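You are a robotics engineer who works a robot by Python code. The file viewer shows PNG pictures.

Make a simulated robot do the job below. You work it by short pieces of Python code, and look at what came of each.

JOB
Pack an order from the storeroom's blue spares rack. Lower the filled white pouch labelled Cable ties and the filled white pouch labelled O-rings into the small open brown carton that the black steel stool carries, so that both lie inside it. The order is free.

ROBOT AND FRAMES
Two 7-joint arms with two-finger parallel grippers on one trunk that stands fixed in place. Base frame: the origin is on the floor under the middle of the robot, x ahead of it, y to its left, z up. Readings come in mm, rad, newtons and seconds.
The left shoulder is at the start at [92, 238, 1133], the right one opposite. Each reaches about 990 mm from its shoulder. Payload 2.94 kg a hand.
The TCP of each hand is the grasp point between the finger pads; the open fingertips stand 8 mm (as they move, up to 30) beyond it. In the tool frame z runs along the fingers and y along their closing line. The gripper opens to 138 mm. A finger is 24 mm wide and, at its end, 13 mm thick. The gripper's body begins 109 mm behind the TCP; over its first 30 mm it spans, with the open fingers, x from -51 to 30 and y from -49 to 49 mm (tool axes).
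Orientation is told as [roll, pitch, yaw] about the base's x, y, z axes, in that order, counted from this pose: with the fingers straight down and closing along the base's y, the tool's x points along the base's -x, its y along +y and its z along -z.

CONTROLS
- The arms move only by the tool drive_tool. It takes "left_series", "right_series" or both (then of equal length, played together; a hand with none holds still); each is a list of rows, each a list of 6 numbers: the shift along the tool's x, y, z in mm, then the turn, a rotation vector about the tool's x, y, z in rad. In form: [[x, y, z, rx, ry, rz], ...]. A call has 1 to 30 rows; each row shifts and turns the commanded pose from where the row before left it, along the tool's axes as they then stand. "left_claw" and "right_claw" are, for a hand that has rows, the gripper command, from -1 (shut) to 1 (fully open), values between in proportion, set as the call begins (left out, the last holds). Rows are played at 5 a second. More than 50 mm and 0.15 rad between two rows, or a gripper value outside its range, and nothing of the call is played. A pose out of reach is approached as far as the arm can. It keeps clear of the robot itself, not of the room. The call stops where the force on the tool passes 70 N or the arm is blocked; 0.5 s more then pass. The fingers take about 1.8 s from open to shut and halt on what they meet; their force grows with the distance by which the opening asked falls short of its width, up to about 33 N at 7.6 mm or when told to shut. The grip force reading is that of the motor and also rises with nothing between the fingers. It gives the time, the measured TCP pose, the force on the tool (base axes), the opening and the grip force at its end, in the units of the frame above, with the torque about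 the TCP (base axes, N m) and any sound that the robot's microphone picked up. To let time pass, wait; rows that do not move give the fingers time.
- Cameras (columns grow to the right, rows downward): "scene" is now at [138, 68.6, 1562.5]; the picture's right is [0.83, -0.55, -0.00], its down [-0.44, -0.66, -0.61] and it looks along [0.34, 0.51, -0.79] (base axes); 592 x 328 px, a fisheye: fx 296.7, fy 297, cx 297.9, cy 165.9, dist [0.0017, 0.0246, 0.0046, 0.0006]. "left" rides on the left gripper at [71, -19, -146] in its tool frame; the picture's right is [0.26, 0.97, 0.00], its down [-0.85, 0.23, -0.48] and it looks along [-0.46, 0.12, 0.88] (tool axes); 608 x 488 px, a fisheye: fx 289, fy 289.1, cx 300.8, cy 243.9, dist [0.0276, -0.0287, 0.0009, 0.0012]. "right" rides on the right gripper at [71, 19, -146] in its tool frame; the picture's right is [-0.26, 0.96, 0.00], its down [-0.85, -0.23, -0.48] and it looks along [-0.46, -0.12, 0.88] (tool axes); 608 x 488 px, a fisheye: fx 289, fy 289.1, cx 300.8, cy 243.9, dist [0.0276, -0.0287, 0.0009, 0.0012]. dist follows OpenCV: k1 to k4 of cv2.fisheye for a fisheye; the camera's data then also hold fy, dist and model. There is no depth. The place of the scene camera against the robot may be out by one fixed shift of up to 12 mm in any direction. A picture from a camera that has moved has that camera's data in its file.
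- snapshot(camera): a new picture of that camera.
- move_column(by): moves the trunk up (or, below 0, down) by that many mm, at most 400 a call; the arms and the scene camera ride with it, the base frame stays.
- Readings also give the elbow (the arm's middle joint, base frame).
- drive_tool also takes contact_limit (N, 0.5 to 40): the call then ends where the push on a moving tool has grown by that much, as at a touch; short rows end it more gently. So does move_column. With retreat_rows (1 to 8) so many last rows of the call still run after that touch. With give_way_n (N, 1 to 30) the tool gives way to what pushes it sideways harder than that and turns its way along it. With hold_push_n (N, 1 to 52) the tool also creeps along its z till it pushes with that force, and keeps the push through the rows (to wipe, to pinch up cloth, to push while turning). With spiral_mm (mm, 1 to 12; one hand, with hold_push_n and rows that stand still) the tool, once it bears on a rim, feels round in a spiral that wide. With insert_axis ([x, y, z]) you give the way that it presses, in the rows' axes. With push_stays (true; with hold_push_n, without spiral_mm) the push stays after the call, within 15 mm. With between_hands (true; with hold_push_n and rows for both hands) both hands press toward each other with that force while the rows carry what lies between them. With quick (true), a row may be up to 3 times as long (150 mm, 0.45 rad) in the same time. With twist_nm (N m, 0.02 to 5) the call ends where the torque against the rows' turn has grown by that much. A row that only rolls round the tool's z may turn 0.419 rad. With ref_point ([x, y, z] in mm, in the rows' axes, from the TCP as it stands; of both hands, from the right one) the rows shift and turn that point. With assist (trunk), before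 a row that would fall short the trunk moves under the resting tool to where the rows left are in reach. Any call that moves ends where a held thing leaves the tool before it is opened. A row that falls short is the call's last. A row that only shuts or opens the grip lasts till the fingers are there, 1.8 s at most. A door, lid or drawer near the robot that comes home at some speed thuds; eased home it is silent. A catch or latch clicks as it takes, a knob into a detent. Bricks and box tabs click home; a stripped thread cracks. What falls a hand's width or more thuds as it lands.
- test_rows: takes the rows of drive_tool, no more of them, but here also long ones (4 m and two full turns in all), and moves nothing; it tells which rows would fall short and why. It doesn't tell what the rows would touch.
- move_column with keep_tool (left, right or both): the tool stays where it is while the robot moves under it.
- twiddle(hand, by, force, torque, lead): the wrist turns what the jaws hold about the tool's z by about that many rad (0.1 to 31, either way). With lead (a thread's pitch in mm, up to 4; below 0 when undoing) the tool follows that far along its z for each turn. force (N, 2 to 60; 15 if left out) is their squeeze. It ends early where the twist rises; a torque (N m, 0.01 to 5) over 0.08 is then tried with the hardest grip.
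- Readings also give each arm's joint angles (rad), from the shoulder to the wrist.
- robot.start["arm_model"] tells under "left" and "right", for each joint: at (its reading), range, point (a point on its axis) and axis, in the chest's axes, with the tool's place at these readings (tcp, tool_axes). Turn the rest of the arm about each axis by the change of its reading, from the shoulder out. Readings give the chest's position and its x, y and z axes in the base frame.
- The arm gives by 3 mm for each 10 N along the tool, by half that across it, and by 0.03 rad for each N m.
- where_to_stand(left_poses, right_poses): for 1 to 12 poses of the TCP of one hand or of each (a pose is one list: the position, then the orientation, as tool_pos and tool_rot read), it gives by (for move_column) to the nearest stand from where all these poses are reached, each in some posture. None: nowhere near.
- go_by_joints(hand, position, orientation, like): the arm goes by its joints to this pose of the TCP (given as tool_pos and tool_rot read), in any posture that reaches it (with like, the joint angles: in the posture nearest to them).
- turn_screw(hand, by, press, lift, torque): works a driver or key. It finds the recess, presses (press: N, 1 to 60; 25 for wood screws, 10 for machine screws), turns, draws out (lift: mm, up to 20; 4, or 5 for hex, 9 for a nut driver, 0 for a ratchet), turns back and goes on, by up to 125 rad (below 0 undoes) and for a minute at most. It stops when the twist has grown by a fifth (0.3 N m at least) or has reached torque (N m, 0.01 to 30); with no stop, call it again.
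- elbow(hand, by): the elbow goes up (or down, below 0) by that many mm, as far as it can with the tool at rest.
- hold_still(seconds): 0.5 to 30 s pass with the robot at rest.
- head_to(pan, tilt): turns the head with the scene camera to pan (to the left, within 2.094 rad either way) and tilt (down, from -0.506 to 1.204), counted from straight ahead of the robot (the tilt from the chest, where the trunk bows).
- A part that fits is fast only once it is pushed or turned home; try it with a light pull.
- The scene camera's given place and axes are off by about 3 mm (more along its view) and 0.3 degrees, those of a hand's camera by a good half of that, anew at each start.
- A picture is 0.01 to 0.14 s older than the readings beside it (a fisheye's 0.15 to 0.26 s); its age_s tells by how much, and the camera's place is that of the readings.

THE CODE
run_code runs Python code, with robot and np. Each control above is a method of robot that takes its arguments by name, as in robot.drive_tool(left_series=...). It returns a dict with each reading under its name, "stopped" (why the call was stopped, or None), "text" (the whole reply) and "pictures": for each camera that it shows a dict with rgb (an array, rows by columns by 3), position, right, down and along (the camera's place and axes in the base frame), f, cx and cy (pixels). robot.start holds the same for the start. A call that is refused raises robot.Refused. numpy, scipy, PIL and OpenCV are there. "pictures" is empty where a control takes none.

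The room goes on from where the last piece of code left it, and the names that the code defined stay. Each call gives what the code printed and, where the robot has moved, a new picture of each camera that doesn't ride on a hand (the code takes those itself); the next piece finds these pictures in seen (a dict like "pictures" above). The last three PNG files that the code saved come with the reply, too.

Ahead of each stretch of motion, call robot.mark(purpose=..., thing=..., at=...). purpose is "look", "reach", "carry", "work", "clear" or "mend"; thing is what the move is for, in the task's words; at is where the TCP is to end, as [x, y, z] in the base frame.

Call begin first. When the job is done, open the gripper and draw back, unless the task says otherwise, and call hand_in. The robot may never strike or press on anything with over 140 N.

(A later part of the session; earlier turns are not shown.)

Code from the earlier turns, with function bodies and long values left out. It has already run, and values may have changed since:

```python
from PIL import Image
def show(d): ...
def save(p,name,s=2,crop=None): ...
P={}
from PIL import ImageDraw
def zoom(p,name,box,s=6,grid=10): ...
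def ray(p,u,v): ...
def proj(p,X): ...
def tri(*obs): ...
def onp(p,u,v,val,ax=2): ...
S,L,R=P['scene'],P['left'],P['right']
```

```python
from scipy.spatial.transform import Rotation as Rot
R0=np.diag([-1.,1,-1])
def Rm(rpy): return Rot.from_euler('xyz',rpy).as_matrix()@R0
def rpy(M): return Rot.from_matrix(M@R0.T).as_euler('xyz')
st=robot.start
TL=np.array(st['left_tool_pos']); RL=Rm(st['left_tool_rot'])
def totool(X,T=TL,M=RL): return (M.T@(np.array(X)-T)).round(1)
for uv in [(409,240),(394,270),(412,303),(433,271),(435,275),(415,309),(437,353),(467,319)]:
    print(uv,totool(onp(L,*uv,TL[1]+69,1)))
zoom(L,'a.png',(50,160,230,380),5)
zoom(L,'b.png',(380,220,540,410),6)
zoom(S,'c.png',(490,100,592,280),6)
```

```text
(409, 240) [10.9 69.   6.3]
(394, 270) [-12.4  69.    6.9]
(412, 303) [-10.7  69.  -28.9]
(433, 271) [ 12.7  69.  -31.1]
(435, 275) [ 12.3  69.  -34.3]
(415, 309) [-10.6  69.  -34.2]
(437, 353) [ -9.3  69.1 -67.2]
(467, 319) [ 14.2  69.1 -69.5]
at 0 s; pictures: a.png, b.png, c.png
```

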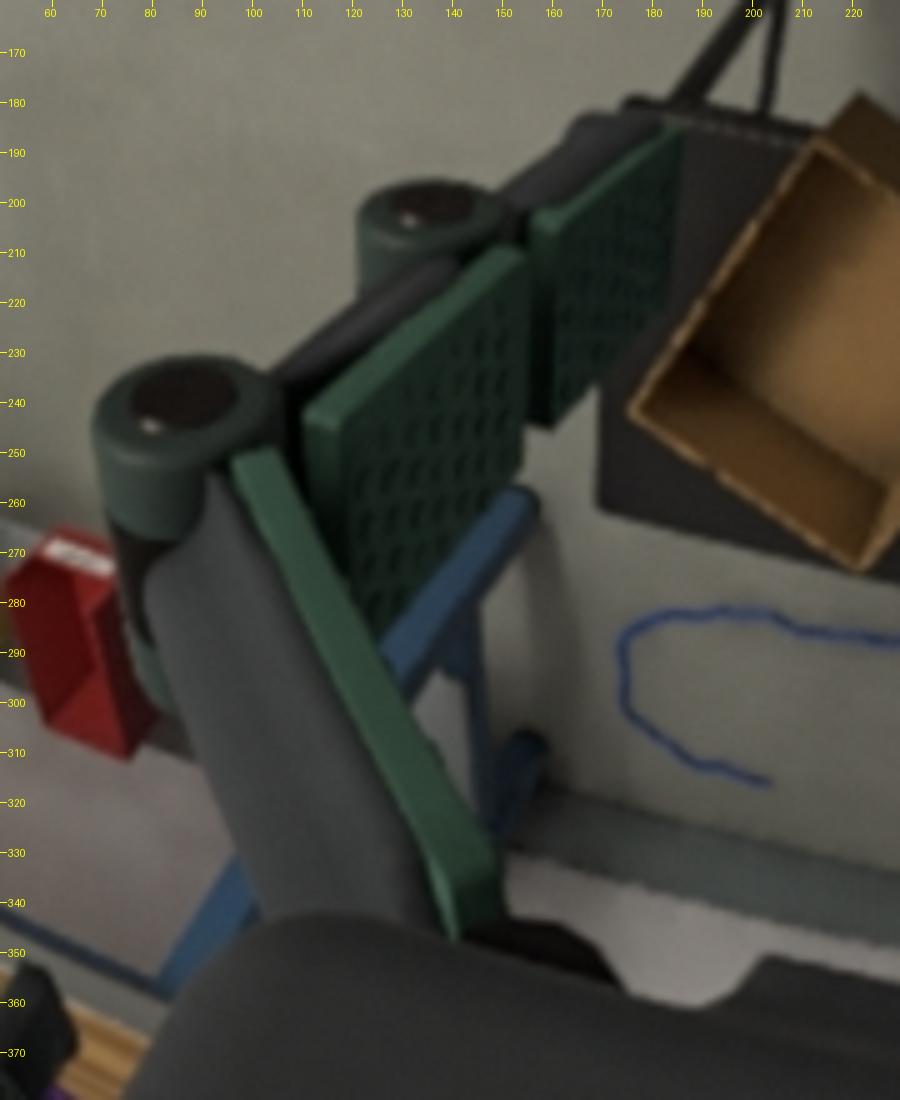

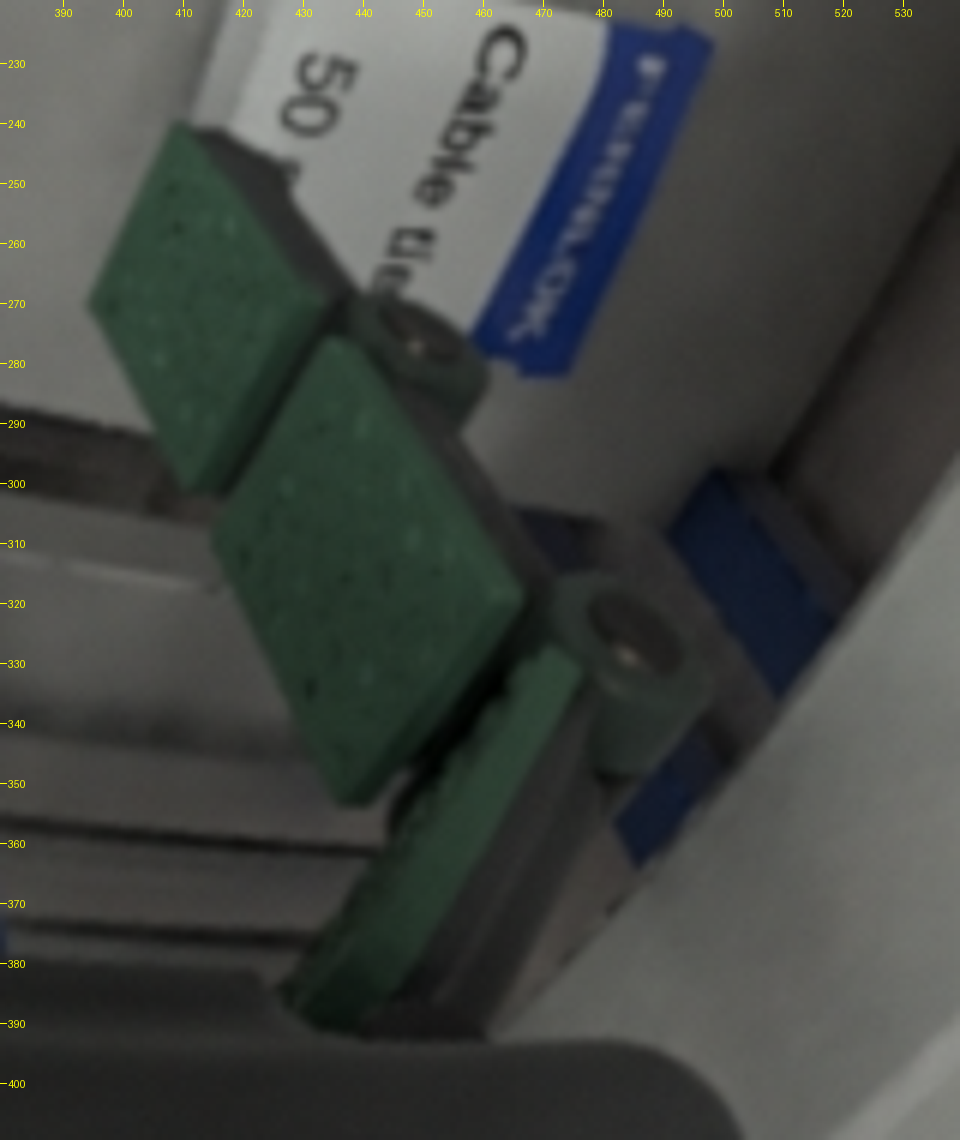

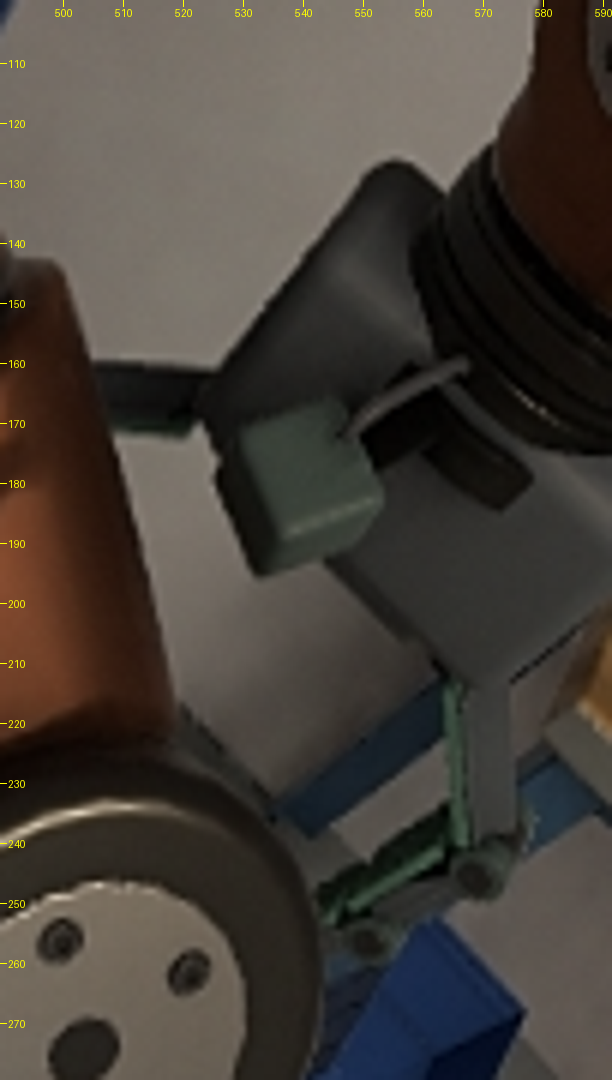

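```python
def on_toolx(p,u,v,x,T=TL,M=RL):
    o,d=ray(p,u,v); o=M.T@(o-T); d=M.T@d
    return (o+d*(x-o[0])/d[0]).round(1)
for n,uv,x in [('knuckle1 c',(136,200),14),('k1 outer',(121.5,203),14),('k2 c',(86.5,238.5),15),('k2 outer',(68.5,243),15),('tip outer',(166,182.5),12),('tip in',(186,185),12),('pad',(156,203),12),('k1 c R',(450,275),14),('k2 c R',(485.5,325),15),('k2 out R',(497,332),15),('prox',(97,251),12),('prox2',(140,346),12)]:
    print(n,on_toolx(L,*uv,x))
AM=st['arm_model']
def fk(side,q,chest_p,chest_ax):
    m=AM[side]; Rc=np.array(chest_ax).T
    Rr=np.eye(3); t=np.zeros(3); pts=[];axs=[]
    for i in range(7):
        p=np.array(m['point'][i]); a=np.array(m['axis'][i]); a=a/np.linalg.norm(a)
        pts.append(Rr@p+t); axs.append(Rr@a)
        Ri=Rot.from_rotvec(a*(q[i]-m['at'][i])).as_matrix()
        t=Rr@(p-Ri@p)+t; Rr=Rr@Ri
    tcp=Rr@np.array(m['tcp'])+t; M=Rr@np.array(m['tool_axes']).T
    return Rc@tcp+chest_p, Rc@M, np.array([Rc@p+chest_p for p in pts]), np.array([Rc@a for a in axs])
cp=np.array(st['chest position']); ca=np.array(st['chest axes'])
np.set_printoptions(suppress=True,precision=3,linewidth=160)
for s in ('left','right'):
    T,M,pts,axs=fk(s,st[s+'_joint angles'],cp,ca); print(T,rpy(M)); print(pts); print(np.linalg.norm(np.diff(pts,axis=0),axis=1))
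```

```text
knuckle1 c [ 14.  -78.5 -34.4]
k1 outer [ 14.  -82.8 -40.5]
k2 c [ 15.  -77.7 -73.7]
k2 outer [ 15.  -82.2 -79.1]
tip outer [ 12.  -78.   -0.8]
tip in [ 12.  -66.8   2. ]
pad [ 12.  -70.6 -28.7]
k1 c R [ 14.   78.4 -33.7]
k2 c R [ 15.   77.8 -73. ]
k2 out R [ 15.   82.9 -76.7]
prox [ 12.  -72.5 -74.7]
prox2 [  12.   -40.6 -105.3]
[ 292.067  317.685 1171.175] [-0.001 -0.001  0.002]
[[  70.784  175.392 1100.902]
 [  92.213  238.783 1132.381]
 [ 172.442  167.189 1164.944]
 [ 369.754   21.307 1262.373]
 [ 382.199  114.551 1328.526]
 [ 291.702  317.963 1428.217]
 [ 291.719  317.882 1373.16 ]]
[ 73.949 112.351 264.019 115.002 243.934  55.057]
[ 509.298   19.916 1182.964] [-0.     0.001  0.001]
[[  70.644 -174.508 1100.902]
 [  93.784 -238.719 1129.074]
 [ 192.695 -262.07  1176.98 ]
 [ 426.342 -286.047 1297.481]
 [ 490.081 -206.086 1350.196]
 [ 509.601   19.925 1439.963]
 [ 509.538   19.98  1384.906]]
[ 73.839 112.356 263.981 115.044 243.968  55.057]
at 0 s; pictures: none, as the robot has not moved
```

```python
def overlay(p,name,lines,s=2,box=None):
    im=Image.fromarray(p['rgb'])
    x0=y0=0
    if box: im=im.crop(box); x0,y0=box[:2]
    im=im.resize((int(im.width*s),int(im.height*s)),Image.BICUBIC); d=ImageDraw.Draw(im)
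    for pts,col in lines:
        pts=np.array(pts,float); uv=[]
        if len(pts)==1:
            u=(proj(p,pts[0])-[x0,y0]+0.5)*s; d.ellipse([u[0]-3,u[1]-3,u[0]+3,u[1]+3],outline=col); continue
        for a,b in zip(pts[:-1],pts[1:]):
            for t in np.linspace(0,1,10): uv.append(tuple((proj(p,a+(b-a)*t)-[x0,y0]+0.5)*s))
        d.line(uv,fill=col,width=1)
    im.save(name)
def circ(c,a,r,n=24):
    a=a/np.linalg.norm(a); u=np.cross(a,[0.3,0.2,0.9]); u/=np.linalg.norm(u); v=np.cross(a,u)
    return [c+r*(u*np.cos(t)+v*np.sin(t)) for t in np.linspace(0,2*np.pi,n+1)]
T,M,pts,axs=fk('left',st['left_joint angles'],cp,ca)
print(axs)
ln=[(pts,'yellow'),([pts[6],T],'yellow'),([pts[5]-80*axs[5],pts[5]+80*axs[5]],'cyan'),(circ(pts[5]-45*axs[5],axs[5],40),'lime'),(circ(pts[5]+45*axs[5],axs[5],40),'red'),([pts[3]-70*axs[3],pts[3]+70*axs[3]],'cyan'),(circ(pts[3]-60*axs[3],axs[3],50),'lime'),(circ(pts[6],axs[6],40),'white'),(circ(pts[4],axs[4],45),'white')]
for k in range(-80,81,20): ln.append(([pts[5]+k*axs[5]],'cyan'))
overlay(S,'a.png',ln,2.5)
```

```text
[[-0.042 -0.955 -0.293]
 [-0.532 -0.226  0.816]
 [-0.714  0.637 -0.29 ]
 [-0.625 -0.394  0.674]
 [ 0.109 -0.899 -0.425]
 [ 0.993  0.119  0.001]
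 [-0.001  0.001  1.   ]]
at 0 s; pictures: a.png
```

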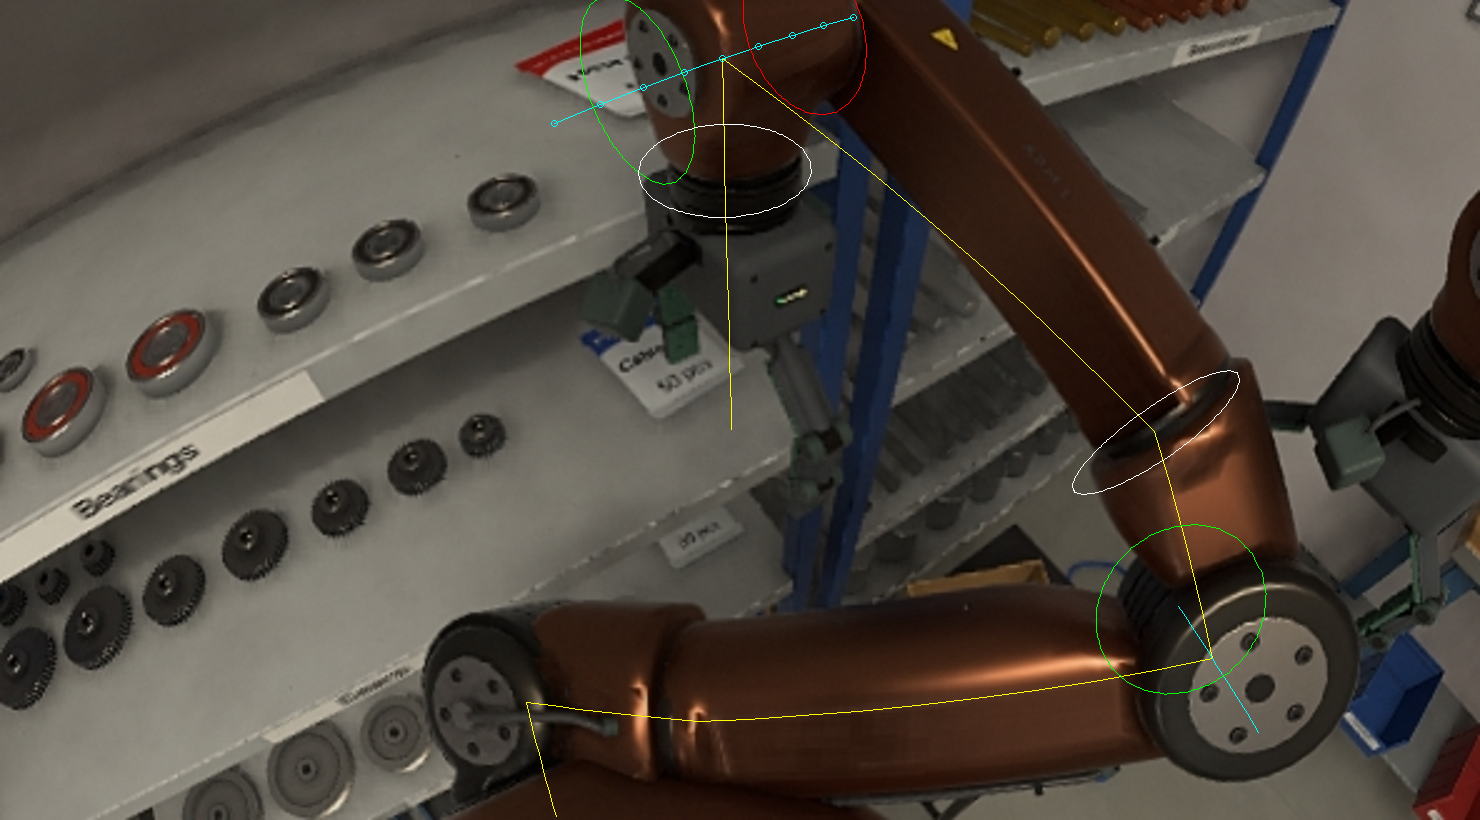

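```python
from scipy.optimize import least_squares
def toolM(az,tilt,flip=False):
    # fingers lean toward azimuth az (deg from +x), tilt from vertical; camera on the far/top side
    a=np.radians(az); t=np.radians(tilt); h=np.array([np.cos(a),np.sin(a),0]); u=np.array([0,0,1.])
    z=h*np.sin(t)-u*np.cos(t); x=h*np.cos(t)+u*np.sin(t)
    if flip: x=-x
    return np.c_[x,np.cross(z,x),z]
def ik(side,T,M,q0,cp,ca,elbow=None,w=0.5):
    lo,hi=np.array(AM[side]['range']).T
    q0=np.clip(q0,lo+1e-3,hi-1e-3)
    def f(q):
        t,m,p,a=fk(side,q,cp,ca)
        r=[(t-T),200*Rot.from_matrix(m@M.T).as_rotvec(),w*(q-q0)]
        if elbow is not None: r.append(0.02*(p[3]-elbow))
        return np.concatenate(r)
    s=least_squares(f,q0,bounds=(lo,hi)); return s.x,np.linalg.norm(f(s.x)[:6])
def rows_to(T0,M0,wps):
    rows=[]
    for T1,M1 in wps:
        rows.append(list(M0.T@(np.array(T1,float)-T0))+list(Rot.from_matrix(M0.T@M1).as_rotvec())); T0,M0=np.array(T1,float),M1
    return [[float(v) for v in r] for r in rows]
TR=np.array(st['right_tool_pos']); RR=Rm(st['right_tool_rot'])
for tilt in (30,45,55):
    M=toolM(90,tilt)
    print(tilt,rpy(M))
    print(robot.test_rows(left_series=rows_to(TL,RL,[([300,330,1000],M),([367,600,942],M)]))['text'])
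    for z in (942,590):
        print(z,'L',robot.where_to_stand(left_poses=[[367,600,z]+list(rpy(M))])['text'])
        print(z,'R',robot.where_to_stand(right_poses=[[367,600,z]+list(rpy(M))])['text'])
```

```text
30 [ 0.     0.524 -1.571]
left hand would fall short: row 1, 2 (row 1: joint 2, 6 at its end (1 is at the shoulder); short by 58.0 mm and 0.559 rad; another posture of the arm reaches the last pose; with assist the robot looks for a place from which the rows are in reach)
942 L by: 0.0
942 R by: None
590 L by: 0.0
590 R by: None
45 [ 0.     0.785 -1.571]
left hand would fall short: row 1, 2 (row 1: joint 2, 6 at its end (1 is at the shoulder); short by 77.0 mm and 0.768 rad; another posture of the arm reaches the last pose; with assist the robot looks for a place from which the rows are in reach)
942 L by: 0.0
942 R by: None
590 L by: 0.0
590 R by: None
55 [ 0.     0.96  -1.571]
left hand would fall short: row 1, 2 (row 1: joint 2, 6 at its end (1 is at the shoulder); short by 82.0 mm and 0.855 rad; another posture of the arm reaches the last pose; with assist the robot looks for a place from which the rows are in reach)
942 L by: 0.0
942 R by: 0.0
590 L by: 0.0
590 R by: None
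at 0 s; pictures: scene
```

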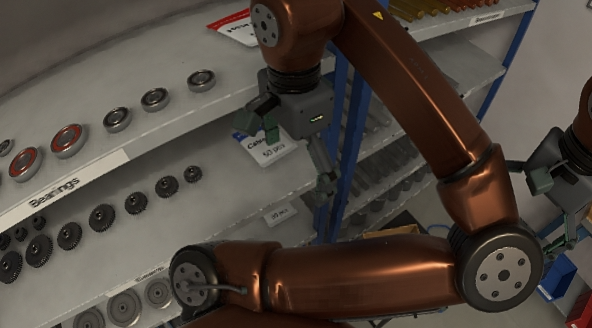

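```python
BOX={}
for zs in (224,576,928,1280):
    BOX['shelf%d'%zs]=([-700,410,zs-36],[476,810,zs])
    BOX['rshelf%d'%zs]=([500,405,zs-36],[1500,810,zs])
BOX['post']=([435,406,0],[476,450,2000])
BOX['post2']=([495,400,0],[560,450,2000])
BOX['stool']=([500,8,540],[785,290,578])
BOX['legs']=([460,-25,0],[820,320,250])
BOX['legs2']=([480,-5,250],[800,305,540])
BOX['gears']=([-700,560,928],[180,620,975])
BOX['pulleys']=([-700,440,576],[285,540,600])
BN=list(BOX); BLO=np.array([BOX[k][0] for k in BN],float); BHI=np.array([BOX[k][1] for k in BN],float)
def seg(a,b,r,n,name): return [(a+(b-a)*t,r,name) for t in np.linspace(0,1,n)]
def spheres(side,q,cp,ca,w=138):
    T,M,p,a=fk(side,q,cp,ca); s=[]
    s+=seg(p[1],p[3],52,8,'upper')+seg(p[3]-25*a[3],p[3]+25*a[3],60,3,'elbow')+seg(p[3],p[4],48,3,'fore')
    sg=1 if side=='left' else -1
    s+=seg(p[4],p[5]+sg*68*a[5],42,8,'fore')+seg(p[5],p[5]+sg*65*a[5],42,3,'wrist')+seg(p[5],T-190*M[:,2],40,3,'wrist')
    for x in (-41,20):
        for y in (-40,0,40):
            for z in (-119,-145,-172): s.append((T+M@[x,y,z],13,'body'))
    s.append((T+M@[75,-19*sg,-155],28,'cam'))
    for g in (-1,1):
        for z in (-73,-34): s.append((T+M@[0,g*(w/2+9),z],14,'knuckle'))
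    return s
def sdist(Pn):
    d=np.maximum(BLO[None]-Pn[:,None],Pn[:,None]-BHI[None])
    return np.linalg.norm(np.maximum(d,0),axis=2)+np.minimum(d.max(2),0)
def clear(side,q,cp,ca,w=138,skip=()):
    s=[x for x in spheres(side,q,cp,ca,w) if x[2] not in skip]
    D=sdist(np.array([x[0] for x in s]))-np.array([x[1] for x in s])[:,None]
    i,j=np.unravel_index(D.argmin(),D.shape); return round(D.min()),s[i][2],BN[j]
rng=np.random.default_rng(0)
lo,hi=np.array(AM['left']['range']).T
def sols(T,M,cp,ca,n=40):
    out=[]
    for i in range(n):
        q,e=ik('left',np.array(T,float),M,rng.uniform(lo,hi),cp,ca,w=0.2)
        if e<2: out.append(q)
    return out
for dz,z in ((0,942),):
  for tilt in (35,):
    print('dz',dz,'tilt',tilt)
    c=cp+[0,0,dz]
    o=sols([367,600,z],toolM(90,tilt),c,ca,70)
    o.sort(key=lambda q:(np.sign(q[5]),fk('left',q,c,ca)[2][3][2]))
    for q in o: print(q.round(2),fk('left',q,c,ca)[2][3].round(),clear('left',q,c,ca,skip=('knuckle',)))
```

```text
dz 0 tilt 35
[ 1.6  -0.09  1.54  2.14 -1.43 -1.3   3.  ] [ 447.  132. 1045.] (-45, 'fore', 'post')
[ 1.6  -0.09  1.54  2.14 -1.43 -1.3   3.  ] [ 447.  132. 1045.] (-45, 'fore', 'post')
[ 1.6  -0.09  1.54  2.14 -1.43 -1.3   3.  ] [ 447.  132. 1045.] (-45, 'fore', 'post')
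[ 1.6  -0.09  1.54  2.14 -1.43 -1.3   3.  ] [ 447.  132. 1045.] (-45, 'fore', 'post')
[ 1.6  -0.09  1.54  2.14 -1.43 -1.3   3.  ] [ 447.  132. 1045.] (-45, 'fore', 'post')
[ 1.6  -0.09  1.54  2.14 -1.43 -1.3   3.  ] [ 447.  132. 1045.] (-45, 'fore', 'post')
[ 1.6  -0.09  1.54  2.14 -1.43 -1.3   3.  ] [ 447.  132. 1045.] (-45, 'fore', 'post')
[ 1.73 -0.08  1.68  2.14 -1.49 -1.17  2.98] [ 450.  122. 1089.] (-46, 'fore', 'post')
[-0.34  1.55  0.54  2.44  1.15 -2.01 -0.93] [  55.  625. 1109.] (20, 'body', 'post')
[-0.34  1.55  0.54  2.44  1.15 -2.01 -0.93] [  55.  625. 1109.] (20, 'body', 'post')
[ 1.87 -0.05  1.82  2.14 -1.55 -1.01  2.97] [ 449.  116. 1140.] (-45, 'fore', 'post')
[ 1.89 -0.05  1.84  2.13 -1.55 -0.99  2.97] [ 449.  115. 1147.] (-45, 'fore', 'post')
[-0.92  1.71  0.97  2.42  1.22 -1.79 -0.85] [  49.  614. 1189.] (-30, 'elbow', 'shelf1280')
[ 2.03  2.14 -2.05  2.51  1.15 -1.75 -0.86] [  46.  605. 1202.] (-42, 'elbow', 'shelf1280')
[-1.07  1.72  1.1   2.41  1.22 -1.75 -0.84] [  49.  611. 1202.] (-43, 'elbow', 'shelf1280')
[ 1.27  2.13 -1.34  2.51  1.25 -1.59 -0.8 ] [  52.  590. 1255.] (-71, 'elbow', 'shelf1280')
[ 0.85  2.18 -0.96  2.5   1.31 -1.47 -0.78] [  58.  573. 1290.] (-72, 'elbow', 'shelf1280')
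[ 2.42  0.27  2.43  2.15 -2.1  -0.29 -3.  ] [ 389.  168. 1352.] (-41, 'fore', 'post')
[ 2.42  0.27  2.43  2.15 -2.1  -0.29 -3.  ] [ 389.  168. 1352.] (-41, 'fore', 'post')
[ 2.42  0.27  2.43  2.15 -2.1  -0.29 -3.  ] [ 389.  168. 1352.] (-41, 'fore', 'post')
[ 2.51  0.36  2.57  2.21 -2.58 -0.12 -2.53] [ 368.  189. 1383.] (-30, 'fore', 'post')
[ 2.82  0.73  2.47  2.46  1.02 -0.29 -0.2 ] [ 260.  311. 1463.] (-38, 'fore', 'shelf1280')
[ 2.97  0.95  2.56  2.47  1.22 -0.58 -0.44] [ 204.  383. 1464.] (-51, 'fore', 'shelf1280')
[ 0.94  0.08  1.07  2.5   2.01  2.01 -0.28] [366. 257. 852.] (20, 'body', 'post')
[ 0.94  0.08  1.07  2.5   2.01  2.01 -0.28] [366. 257. 852.] (20, 'body', 'post')
[ 0.99  0.05  1.11  2.5   1.99  1.95 -0.31] [375. 242. 863.] (20, 'body', 'post')
[ 1.3  -0.09  1.37  2.51  1.9   1.61 -0.42] [421. 164. 947.] (20, 'body', 'post')
[ 1.3  -0.09  1.37  2.51  1.9   1.61 -0.42] [421. 164. 947.] (20, 'body', 'post')
[ 1.3  -0.09  1.37  2.51  1.9   1.61 -0.42] [421. 164. 947.] (20, 'body', 'post')
[ 1.3  -0.09  1.37  2.51  1.9   1.61 -0.42] [421. 164. 947.] (20, 'body', 'post')
[ 1.31 -0.09  1.37  2.51  1.9   1.6  -0.42] [421. 163. 948.] (20, 'body', 'post')
[-0.25  1.55  0.63  2.09 -2.05  2.01  1.83] [  68.  625. 1111.] (12, 'fore', 'shelf1280')
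[-0.25  1.55  0.63  2.09 -2.05  2.01  1.83] [  68.  625. 1111.] (12, 'fore', 'shelf1280')
[-0.37  1.62  0.69  2.08 -2.    1.93  1.87] [  64.  623. 1138.] (12, 'fore', 'shelf1280')
[-0.46  1.65  0.75  2.07 -1.97  1.89  1.89] [  63.  621. 1153.] (6, 'elbow', 'shelf1280')
[-0.54  1.68  0.8   2.07 -1.95  1.86  1.9 ] [  62.  620. 1165.] (-5, 'elbow', 'shelf1280')
[ 1.98 -0.06  1.98  2.51  1.86  0.91 -0.61] [ 441.  102. 1174.] (20, 'body', 'post')
[-0.72  1.72  0.93  2.06 -1.92  1.8   1.93] [  62.  616. 1184.] (-24, 'elbow', 'shelf1280')
[-0.76  1.73  0.97  2.06 -1.92  1.79  1.93] [  62.  615. 1188.] (-28, 'elbow', 'shelf1280')
[-0.78  1.73  0.98  2.05 -1.91  1.78  1.93] [  62.  615. 1189.] (-30, 'elbow', 'shelf1280')
[ 2.04  2.1  -1.91  2.15 -1.93  1.72  1.94] [  60.  605. 1210.] (-50, 'elbow', 'shelf1280')
[ 1.91  2.09 -1.79  2.15 -1.91  1.7   1.95] [  61.  603. 1218.] (-59, 'elbow', 'shelf1280')
[ 1.83  2.09 -1.72  2.15 -1.9   1.68  1.96] [  61.  602. 1223.] (-63, 'elbow', 'shelf1280')
[ 1.68  2.09 -1.58  2.15 -1.88  1.66  1.97] [  62.  600. 1231.] (-71, 'elbow', 'shelf1280')
[ 1.56  2.09 -1.48  2.15 -1.86  1.64  1.97] [  63.  598. 1237.] (-77, 'elbow', 'shelf1280')
[ 2.19  0.04  2.17  2.51  1.9   0.67 -0.69] [ 425.  114. 1254.] (20, 'body', 'post')
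[ 1.04  2.11 -1.01  2.13 -1.78  1.54  2.  ] [  67.  586. 1267.] (-73, 'elbow', 'shelf1280')
[ 2.32  0.14  2.3   2.5   1.96  0.49 -0.79] [ 407.  132. 1308.] (20, 'body', 'post')
[ 2.44  0.24  2.42  2.48  2.11  0.3  -0.96] [ 384.  158. 1355.] (20, 'body', 'post')
[ 2.5   0.31  2.51  2.46  2.3   0.19 -1.15] [ 370.  174. 1377.] (20, 'body', 'post')
[ 2.53  0.35  2.57  2.43  2.55  0.11 -1.39] [ 363.  185. 1388.] (20, 'body', 'post')
[ 0.07  2.57 -0.47  2.09 -1.45  0.95  2.02] [ 127.  465. 1404.] (-54, 'fore', 'shelf1280')
[ 0.07  2.57 -0.47  2.09 -1.45  0.95  2.02] [ 127.  465. 1404.] (-54, 'fore', 'shelf1280')
[ 0.07  2.57 -0.47  2.09 -1.45  0.95  2.02] [ 127.  465. 1404.] (-54, 'fore', 'shelf1280')
[ 2.72  0.63  2.35  2.23 -0.43  0.09  1.23] [ 293.  281. 1449.] (-53, 'fore', 'shelf1280')
at 0 s; pictures: none, as the robot has not moved
```

```python
def fam(T,M,c,ca,n=14):
    out=[]
    for j6 in np.linspace(0.1,1.9,n):
        q0=np.array([1.3,0.0,1.7,2.2,1.8,j6,-0.5])
        def f(q):
            t,m,p,a=fk('left',q,c,ca)
            return np.concatenate([t-T,200*Rot.from_matrix(m@M.T).as_rotvec(),[20*(q[5]-j6)],0.05*(q-q0)])
        s=least_squares(f,q0,bounds=(lo,hi))
        if np.linalg.norm(f(s.x)[:6])<1.5 and abs(s.x[5]-j6)<0.08: out.append(s.x)
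    return out
for dz in (-100,0):
    c=cp+[0,0,dz]
    for T,az,tilt in (([368,600,590],90,32),([335,460,630],90,32),([335,320,640],90,30)):
        print('dz',dz,T,tilt)
        for q in fam(np.array(T,float),toolM(az,tilt),c,ca,10):
            print('   ',q.round(2),fk('left',q,c,ca)[2][3].round(),clear('left',q,c,ca,skip=('knuckle','body')))
```

```text
dz -100 [368, 600, 590] 32
    [ 1.65 -0.03  2.53  2.23  2.59  0.7  -0.77] [449. 143. 939.] (27, 'wrist', 'post')
    [ 1.46 -0.18  2.29  2.26  2.48  0.9  -0.5 ] [415. 115. 866.] (27, 'wrist', 'post')
    [ 1.22 -0.29  2.01  2.27  2.43  1.1  -0.28] [368. 107. 795.] (27, 'wrist', 'post')
    [ 0.94 -0.32  1.69  2.27  2.44  1.3  -0.08] [310. 121. 730.] (27, 'wrist', 'post')
    [ 0.64 -0.27  1.36  2.26  2.49  1.5   0.12] [243. 157. 675.] (27, 'wrist', 'post')
    [ 0.36 -0.12  1.05  2.23  2.61  1.7   0.36] [168. 224. 637.] (27, 'wrist', 'post')
    [0.11 0.18 0.75 2.18 2.86 1.89 0.74] [ 85. 336. 635.] (18, 'fore', 'shelf928')
dz -100 [335, 460, 630] 32
dz -100 [335, 320, 640] 30
dz 0 [368, 600, 590] 32
    [ 1.36 -0.15  2.44  2.03  2.65  0.7  -0.55] [405. 133. 934.] (27, 'wrist', 'post')
    [ 1.12 -0.29  2.11  2.05  2.56  0.9  -0.23] [346. 113. 866.] (27, 'wrist', 'post')
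    [ 0.82 -0.35  1.73  2.06  2.54  1.1   0.03] [275. 120. 805.] (27, 'wrist', 'post')
    [ 0.49 -0.29  1.33  2.05  2.58  1.3   0.29] [195. 157. 756.] (27, 'wrist', 'post')
    [ 0.19 -0.1   0.93  2.02  2.71  1.5   0.6 ] [109. 234. 727.] (22, 'fore', 'shelf928')
dz 0 [335, 460, 630] 32
dz 0 [335, 320, 640] 30
at 0 s; pictures: none, as the robot has not moved
```

```python
import time
# faster FK
mL=AM['left']; PT=np.array(mL['point']); AX=np.array(mL['axis']); AX/=np.linalg.norm(AX,axis=1)[:,None]; AT=np.array(mL['at'])
KS=[np.array([[0,-a[2],a[1]],[a[2],0,-a[0]],[-a[1],a[0],0]]) for a in AX]; K2=[k@k for k in KS]
TCP0=np.array(mL['tcp']); TA0=np.array(mL['tool_axes']).T
u_,_,v_=np.linalg.svd(TA0); TA0=u_@v_
_fk_old=fk
def fk(side,q,c,ca):
    if side!='left': return _fk_old(side,q,c,ca)
    Rr=np.array(ca).T.copy(); t=np.array(c,float); pts=np.empty((7,3)); axs=np.empty((7,3))
    for i in range(7):
        pts[i]=Rr@PT[i]+t; axs[i]=Rr@AX[i]; d=q[i]-AT[i]
        Rn=Rr@(np.eye(3)+np.sin(d)*KS[i]+(1-np.cos(d))*K2[i]); t=pts[i]-Rn@PT[i]; Rr=Rn
    return Rr@TCP0+t,Rr@TA0,pts,axs
def logR(A): return Rot.from_matrix(A).as_rotvec()
def dls(T,M,q,c,ca,it=60,lam=3.0):
    q=np.array(q,float)
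    for k in range(it):
        t,m,p,a=fk('left',q,c,ca)
        e=np.r_[T-t,200*logR(M@m.T)]
        if np.linalg.norm(e)<0.2: break
        J=np.r_[np.cross(a,t-p).T,200*a.T]
        n=np.linalg.norm(e); e2=e*min(1,80/n)
        free=np.ones(7,bool)
        for _ in range(3):
            Jf=J*free; dq=Jf.T@np.linalg.solve(Jf@Jf.T+lam**2*np.eye(6),e2)
            bad=((q<=lo+1e-6)&(dq<0))|((q>=hi-1e-6)&(dq>0))
            if not bad.any(): break
            free&=~bad
        dq*=min(1,0.5/max(abs(dq).max(),1e-9))
        q=np.clip(q+dq,lo,hi)
    return q,np.linalg.norm(e)
def sols(T,M,c,ca,n=60):
    out=[]
    for i in range(n):
        q,e=dls(np.array(T,float),M,rng.uniform(lo,hi),c,ca)
        if e<1 and all(np.linalg.norm(q-o)>0.35 for o in out): out.append(q)
    return out
t0=time.time()
for dz in (0,):
    c=cp+[0,0,dz]
    for T,az,tilt in (([368,600,590],90,32),([335,460,630],90,32),([335,320,640],90,30)):
        print('dz',dz,T,tilt)
        o=sols(T,toolM(az,tilt),c,ca,150)
        o.sort(key=lambda q:(np.sign(q[5]),fk('left',q,c,ca)[2][3][2]))
        for q in o:
            cl=clear('left',q,c,ca,skip=('knuckle','body'))
            if cl[0]>0: print('   ',q.round(2),fk('left',q,c,ca)[2][3].round(),cl)
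print(time.time()-t0)
```

```text
dz 0 [368, 600, 590] 32
    [-0.03  0.28  0.21  1.87 -0.25 -1.66 -1.77] [ 39. 359. 743.] (12, 'fore', 'post')
    [ 0.17 -0.07  0.9   2.01  2.73  1.52  0.64] [100. 244. 726.] (20, 'fore', 'shelf928')
    [0.04 0.12 0.69 1.98 2.86 1.62 0.86] [ 56. 313. 731.] (15, 'fore', 'shelf928')
    [ 0.33 -0.21  1.12  2.03  2.63  1.4   0.44] [151. 190. 737.] (27, 'wrist', 'post')
    [ 0.91 -0.34  1.85  2.06  2.54  1.04 -0.04] [297. 115. 823.] (27, 'wrist', 'post')
    [ 1.16 -0.28  2.16  2.05  2.56  0.87 -0.27] [355. 114. 876.] (27, 'wrist', 'post')
    [ 1.4  -0.12  2.5   2.02  2.68  0.66 -0.63] [415. 140. 948.] (27, 'wrist', 'post')
dz 0 [335, 460, 630] 32
    [-0.07 -0.1   0.11  2.13 -0.64 -1.77 -1.9 ] [ 24. 216. 730.] (55, 'wrist', 'shelf928')
    [ 0.01 -0.29  0.27  2.11 -0.76 -1.64 -2.07] [ 52. 152. 739.] (55, 'wrist', 'shelf928')
    [-0.13  0.3  -0.17  2.18 -0.32 -1.96 -1.48] [ -0. 357. 748.] (42, 'upper', 'shelf928')
    [ 1.73 -0.32  2.56  2.1  -0.88 -0.5   2.96] [ 402.   41. 1040.] (37, 'fore', 'post')
    [ 0.02 -0.37  0.64  2.36  2.52  1.61  0.68] [ 52. 133. 744.] (12, 'fore', 'shelf928')
dz 0 [335, 320, 640] 30
    [-0.11 -0.13 -0.29  2.15 -0.76 -1.96 -1.63] [ 10. 192. 735.] (102, 'cam', 'shelf928')
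    [-0.13 -0.38 -0.13  2.12 -0.94 -1.76 -1.83] [ 14. 106. 758.] (102, 'cam', 'shelf928')
    [-0.13 -0.09 -0.01  2.41  2.46  2.01  1.18] [  3. 214. 733.] (102, 'cam', 'shelf928')
    [-0.16 -0.38  0.1   2.42  2.3   1.78  0.97] [  2. 113. 758.] (102, 'cam', 'shelf928')
    [ 1.84  0.57 -2.52  2.11 -1.89  0.94 -2.78] [ 464.  298. 1167.] (25, 'elbow', 'post')
17.228718519210815
at 0 s; pictures: none, as the robot has not moved
```

```python
ln=[]
for z,r,col in ((0,250,'yellow'),(150,250,'yellow'),(300,150,'cyan'),(500,150,'lime'),(700,130,'red'),(900,130,'white')):
    ln.append((circ(np.array([0,0,z*1.]),np.array([0,0,1.]),r),col))
overlay(L,'a.png',ln,3,(0,0,400,200))
ln=[]
for z,r,col in ((700,130,'red'),(900,130,'white'),(1100,130,'cyan')):
    ln.append((circ(np.array([0,0,z*1.]),np.array([0,0,1.]),r),col))
overlay(R,'b.png',ln,2,(0,0,608,244))
```

```text
at 0 s; pictures: a.png, b.png
```

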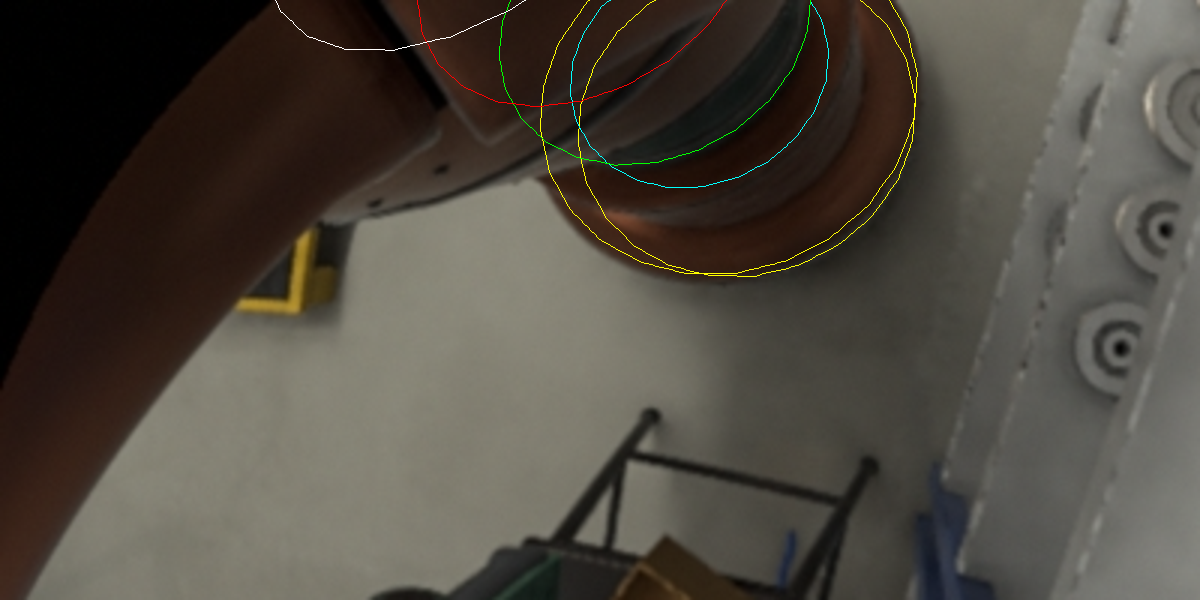

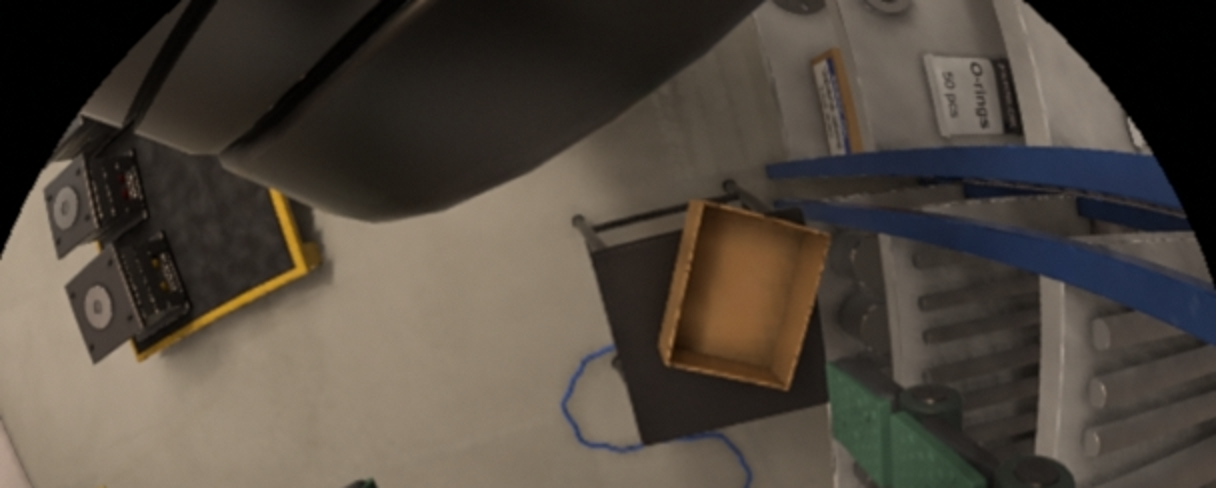

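```python
def sph(q,c,ca,w=138):
    T,M,p,a=fk('left',q,c,ca)
    tt=np.linspace(0,1,7)[:,None]
    A=[p[1]+(p[3]-p[1])*tt, p[3]+np.array([[-25],[25.]])*a[3], p[4][None], p[4]+(p[5]+66*a[5]-p[4])*tt, np.array([p[5],p[5]+33*a[5],T-200*M[:,2]])]
    r=[52]*7+[60]*2+[48]+[43]*7+[42,42,40]
    return np.vstack(A),np.array(r,float),T,M,p,a
NM=['upper']*7+['elbow']*2+['fore']*8+['wrist']*3
def clr(q,c,ca):
    Pn,r,T,M,p,a=sph(q,c,ca)
    D=sdist(Pn)-r[:,None]; i,j=np.unravel_index(D.argmin(),D.shape)
    selfd=(np.hypot(Pn[3:,0]-10,Pn[3:,1])-155-r[3:]).min()
    return round(D.min()),NM[i],BN[j],round(selfd)
def swivel(p):
    n=p[5]-p[1]; n/=np.linalg.norm(n); d=np.array([0,0,-1.]); d=d-n*(d@n); d/=np.linalg.norm(d); s=np.cross(n,d)
    e=p[3]-p[1]; return -np.degrees(np.arctan2(e@s,e@d))
def manifold(T,M,q,c,ca,step=0.12):
    out=[q]
    for sg in (1,-1):
        qq=q.copy(); prev=None
        for k in range(70):
            t,m,p,a=fk('left',qq,c,ca); J=np.r_[np.cross(a,t-p).T,200*a.T]
            n=np.linalg.svd(J)[2][-1]
            if prev is None: n=n*sg*np.sign(n[0]+n[2]+1e-9)
            elif n@prev<0: n=-n
            prev=n; q2=qq+step*n
            if (q2<lo).any() or (q2>hi).any(): break
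            qq,e=dls(T,M,q2,c,ca,5)
            if e>1: break
            if sg>0: out.append(qq)
            else: out.insert(0,qq)
    return out
def allfam(T,M,c,ca,n=30):
    T=np.array(T,float); F=[]
    for i in range(n):
        q,e=dls(T,M,rng.uniform(lo,hi),c,ca,40)
        if e<1 and all(np.linalg.norm(np.array(f)-q,axis=1).min()>0.2 for f in F): F.append(manifold(T,M,q,c,ca))
    return F
def report(T,M,c,ca,minc=10):
    for f in allfam(T,M,c,ca):
        cs=[clr(q,c,ca) for q in f]
        g=[(q,k) for q,k in zip(f,cs) if k[0]>=minc and k[3]>=0]
        if g:
            sw=[swivel(fk('left',q,c,ca)[2]) for q,k in g]
            print('     sw %4d..%4d'%(sw[0],sw[-1]),g[0][0].round(1),g[-1][0].round(1),'best',max(k[0] for q,k in g))
t0=time.time()
for dz in (-100,0,100):
    c=cp+[0,0,dz]
    for T,az,tilt in (([368,600,590],90,35),([335,460,630],90,35),([335,320,640],90,35)):
        print('dz',dz,T,az,tilt); report(T,toolM(az,tilt),c,ca)
print(time.time()-t0)
```

```text
dz -100 [368, 600, 590] 90 35
     sw  -42.. -29 [-0.1  0.6  0.1  2.1  0.  -1.9 -1.5] [-0.   0.4  0.2  2.1 -0.2 -1.9 -1.7] best 14
dz -100 [335, 460, 630] 90 35
     sw  111.. 111 [ 2.  -0.3  2.6  2.3 -1.1 -0.5  3. ] [ 2.  -0.3  2.6  2.3 -1.1 -0.5  3. ] best 49
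dz -100 [335, 320, 640] 90 35
     sw -157..-153 [ 2.1  0.6 -2.6  2.3 -1.7  1.  -2.9] [ 2.1  0.6 -2.5  2.3 -1.7  1.  -2.9] best 53
dz 0 [368, 600, 590] 90 35
     sw  -15..  92 [-0.   0.2  0.6  2.   2.8  1.6  0.9] [ 1.4 -0.1  2.6  2.   2.8  0.6 -0.7] best 25
     sw  -30.. -21 [-0.1  0.4  0.1  1.9 -0.2 -1.7 -1.6] [-0.   0.3  0.2  1.9 -0.3 -1.6 -1.8] best 18
dz 0 [335, 460, 630] 90 35
     sw   -7..  -2 [-0.1  0.   0.3  2.3  2.7  1.8  1.1] [-0.1 -0.   0.4  2.3  2.6  1.8  1. ] best 12
     sw  110.. 110 [ 1.7 -0.4  2.6  2.1 -0.9 -0.4  3. ] [ 1.7 -0.4  2.6  2.1 -0.9 -0.4  3. ] best 50
     sw  -31..  -1 [-0.1  0.4 -0.3  2.2 -0.3 -2.  -1.3] [-0.1 -0.   0.   2.1 -0.6 -1.8 -1.8] best 68
dz 0 [335, 320, 640] 90 35
     sw -158..-149 [ 1.9  0.4 -2.6  2.1 -1.8  0.9 -2.8] [ 1.8  0.6 -2.5  2.1 -1.9  1.1 -2.8] best 68
dz 100 [368, 600, 590] 90 35
     sw  -17..  -8 [-0.   0.2  0.2  1.6 -0.4 -1.4 -1.7] [ 0.   0.1  0.3  1.6 -0.5 -1.3 -1.8] best 17
     sw  -18..  87 [-0.   0.1  0.6  1.7  2.8  1.4  1.1] [ 1.2 -0.1  2.5  1.7  2.9  0.4 -0.6] best 25
dz 100 [335, 460, 630] 90 35
     sw  -19..  -5 [-0.2  0.2 -0.2  1.9 -0.4 -1.7 -1.4] [-0.2  0.  -0.   1.9 -0.6 -1.6 -1.6] best 68
dz 100 [335, 320, 640] 90 35
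     sw  -14..   2 [-0.1  0.3 -0.6  1.9 -0.4 -2.  -1. ] [-0.1  0.1 -0.4  1.9 -0.6 -1.8 -1.3] best 85
     sw   -9..   4 [-0.1  0.2 -0.2  2.1  2.7  1.9  1.7] [-0.2  0.  -0.1  2.1  2.5  1.8  1.5] best 87
     sw -155..-145 [ 1.6  0.4 -2.5  1.8 -1.9  1.  -2.8] [ 1.5  0.5 -2.4  1.8 -1.9  1.1 -2.8] best 62
8.798784732818604
at 0 s; pictures: none, as the robot has not moved
```

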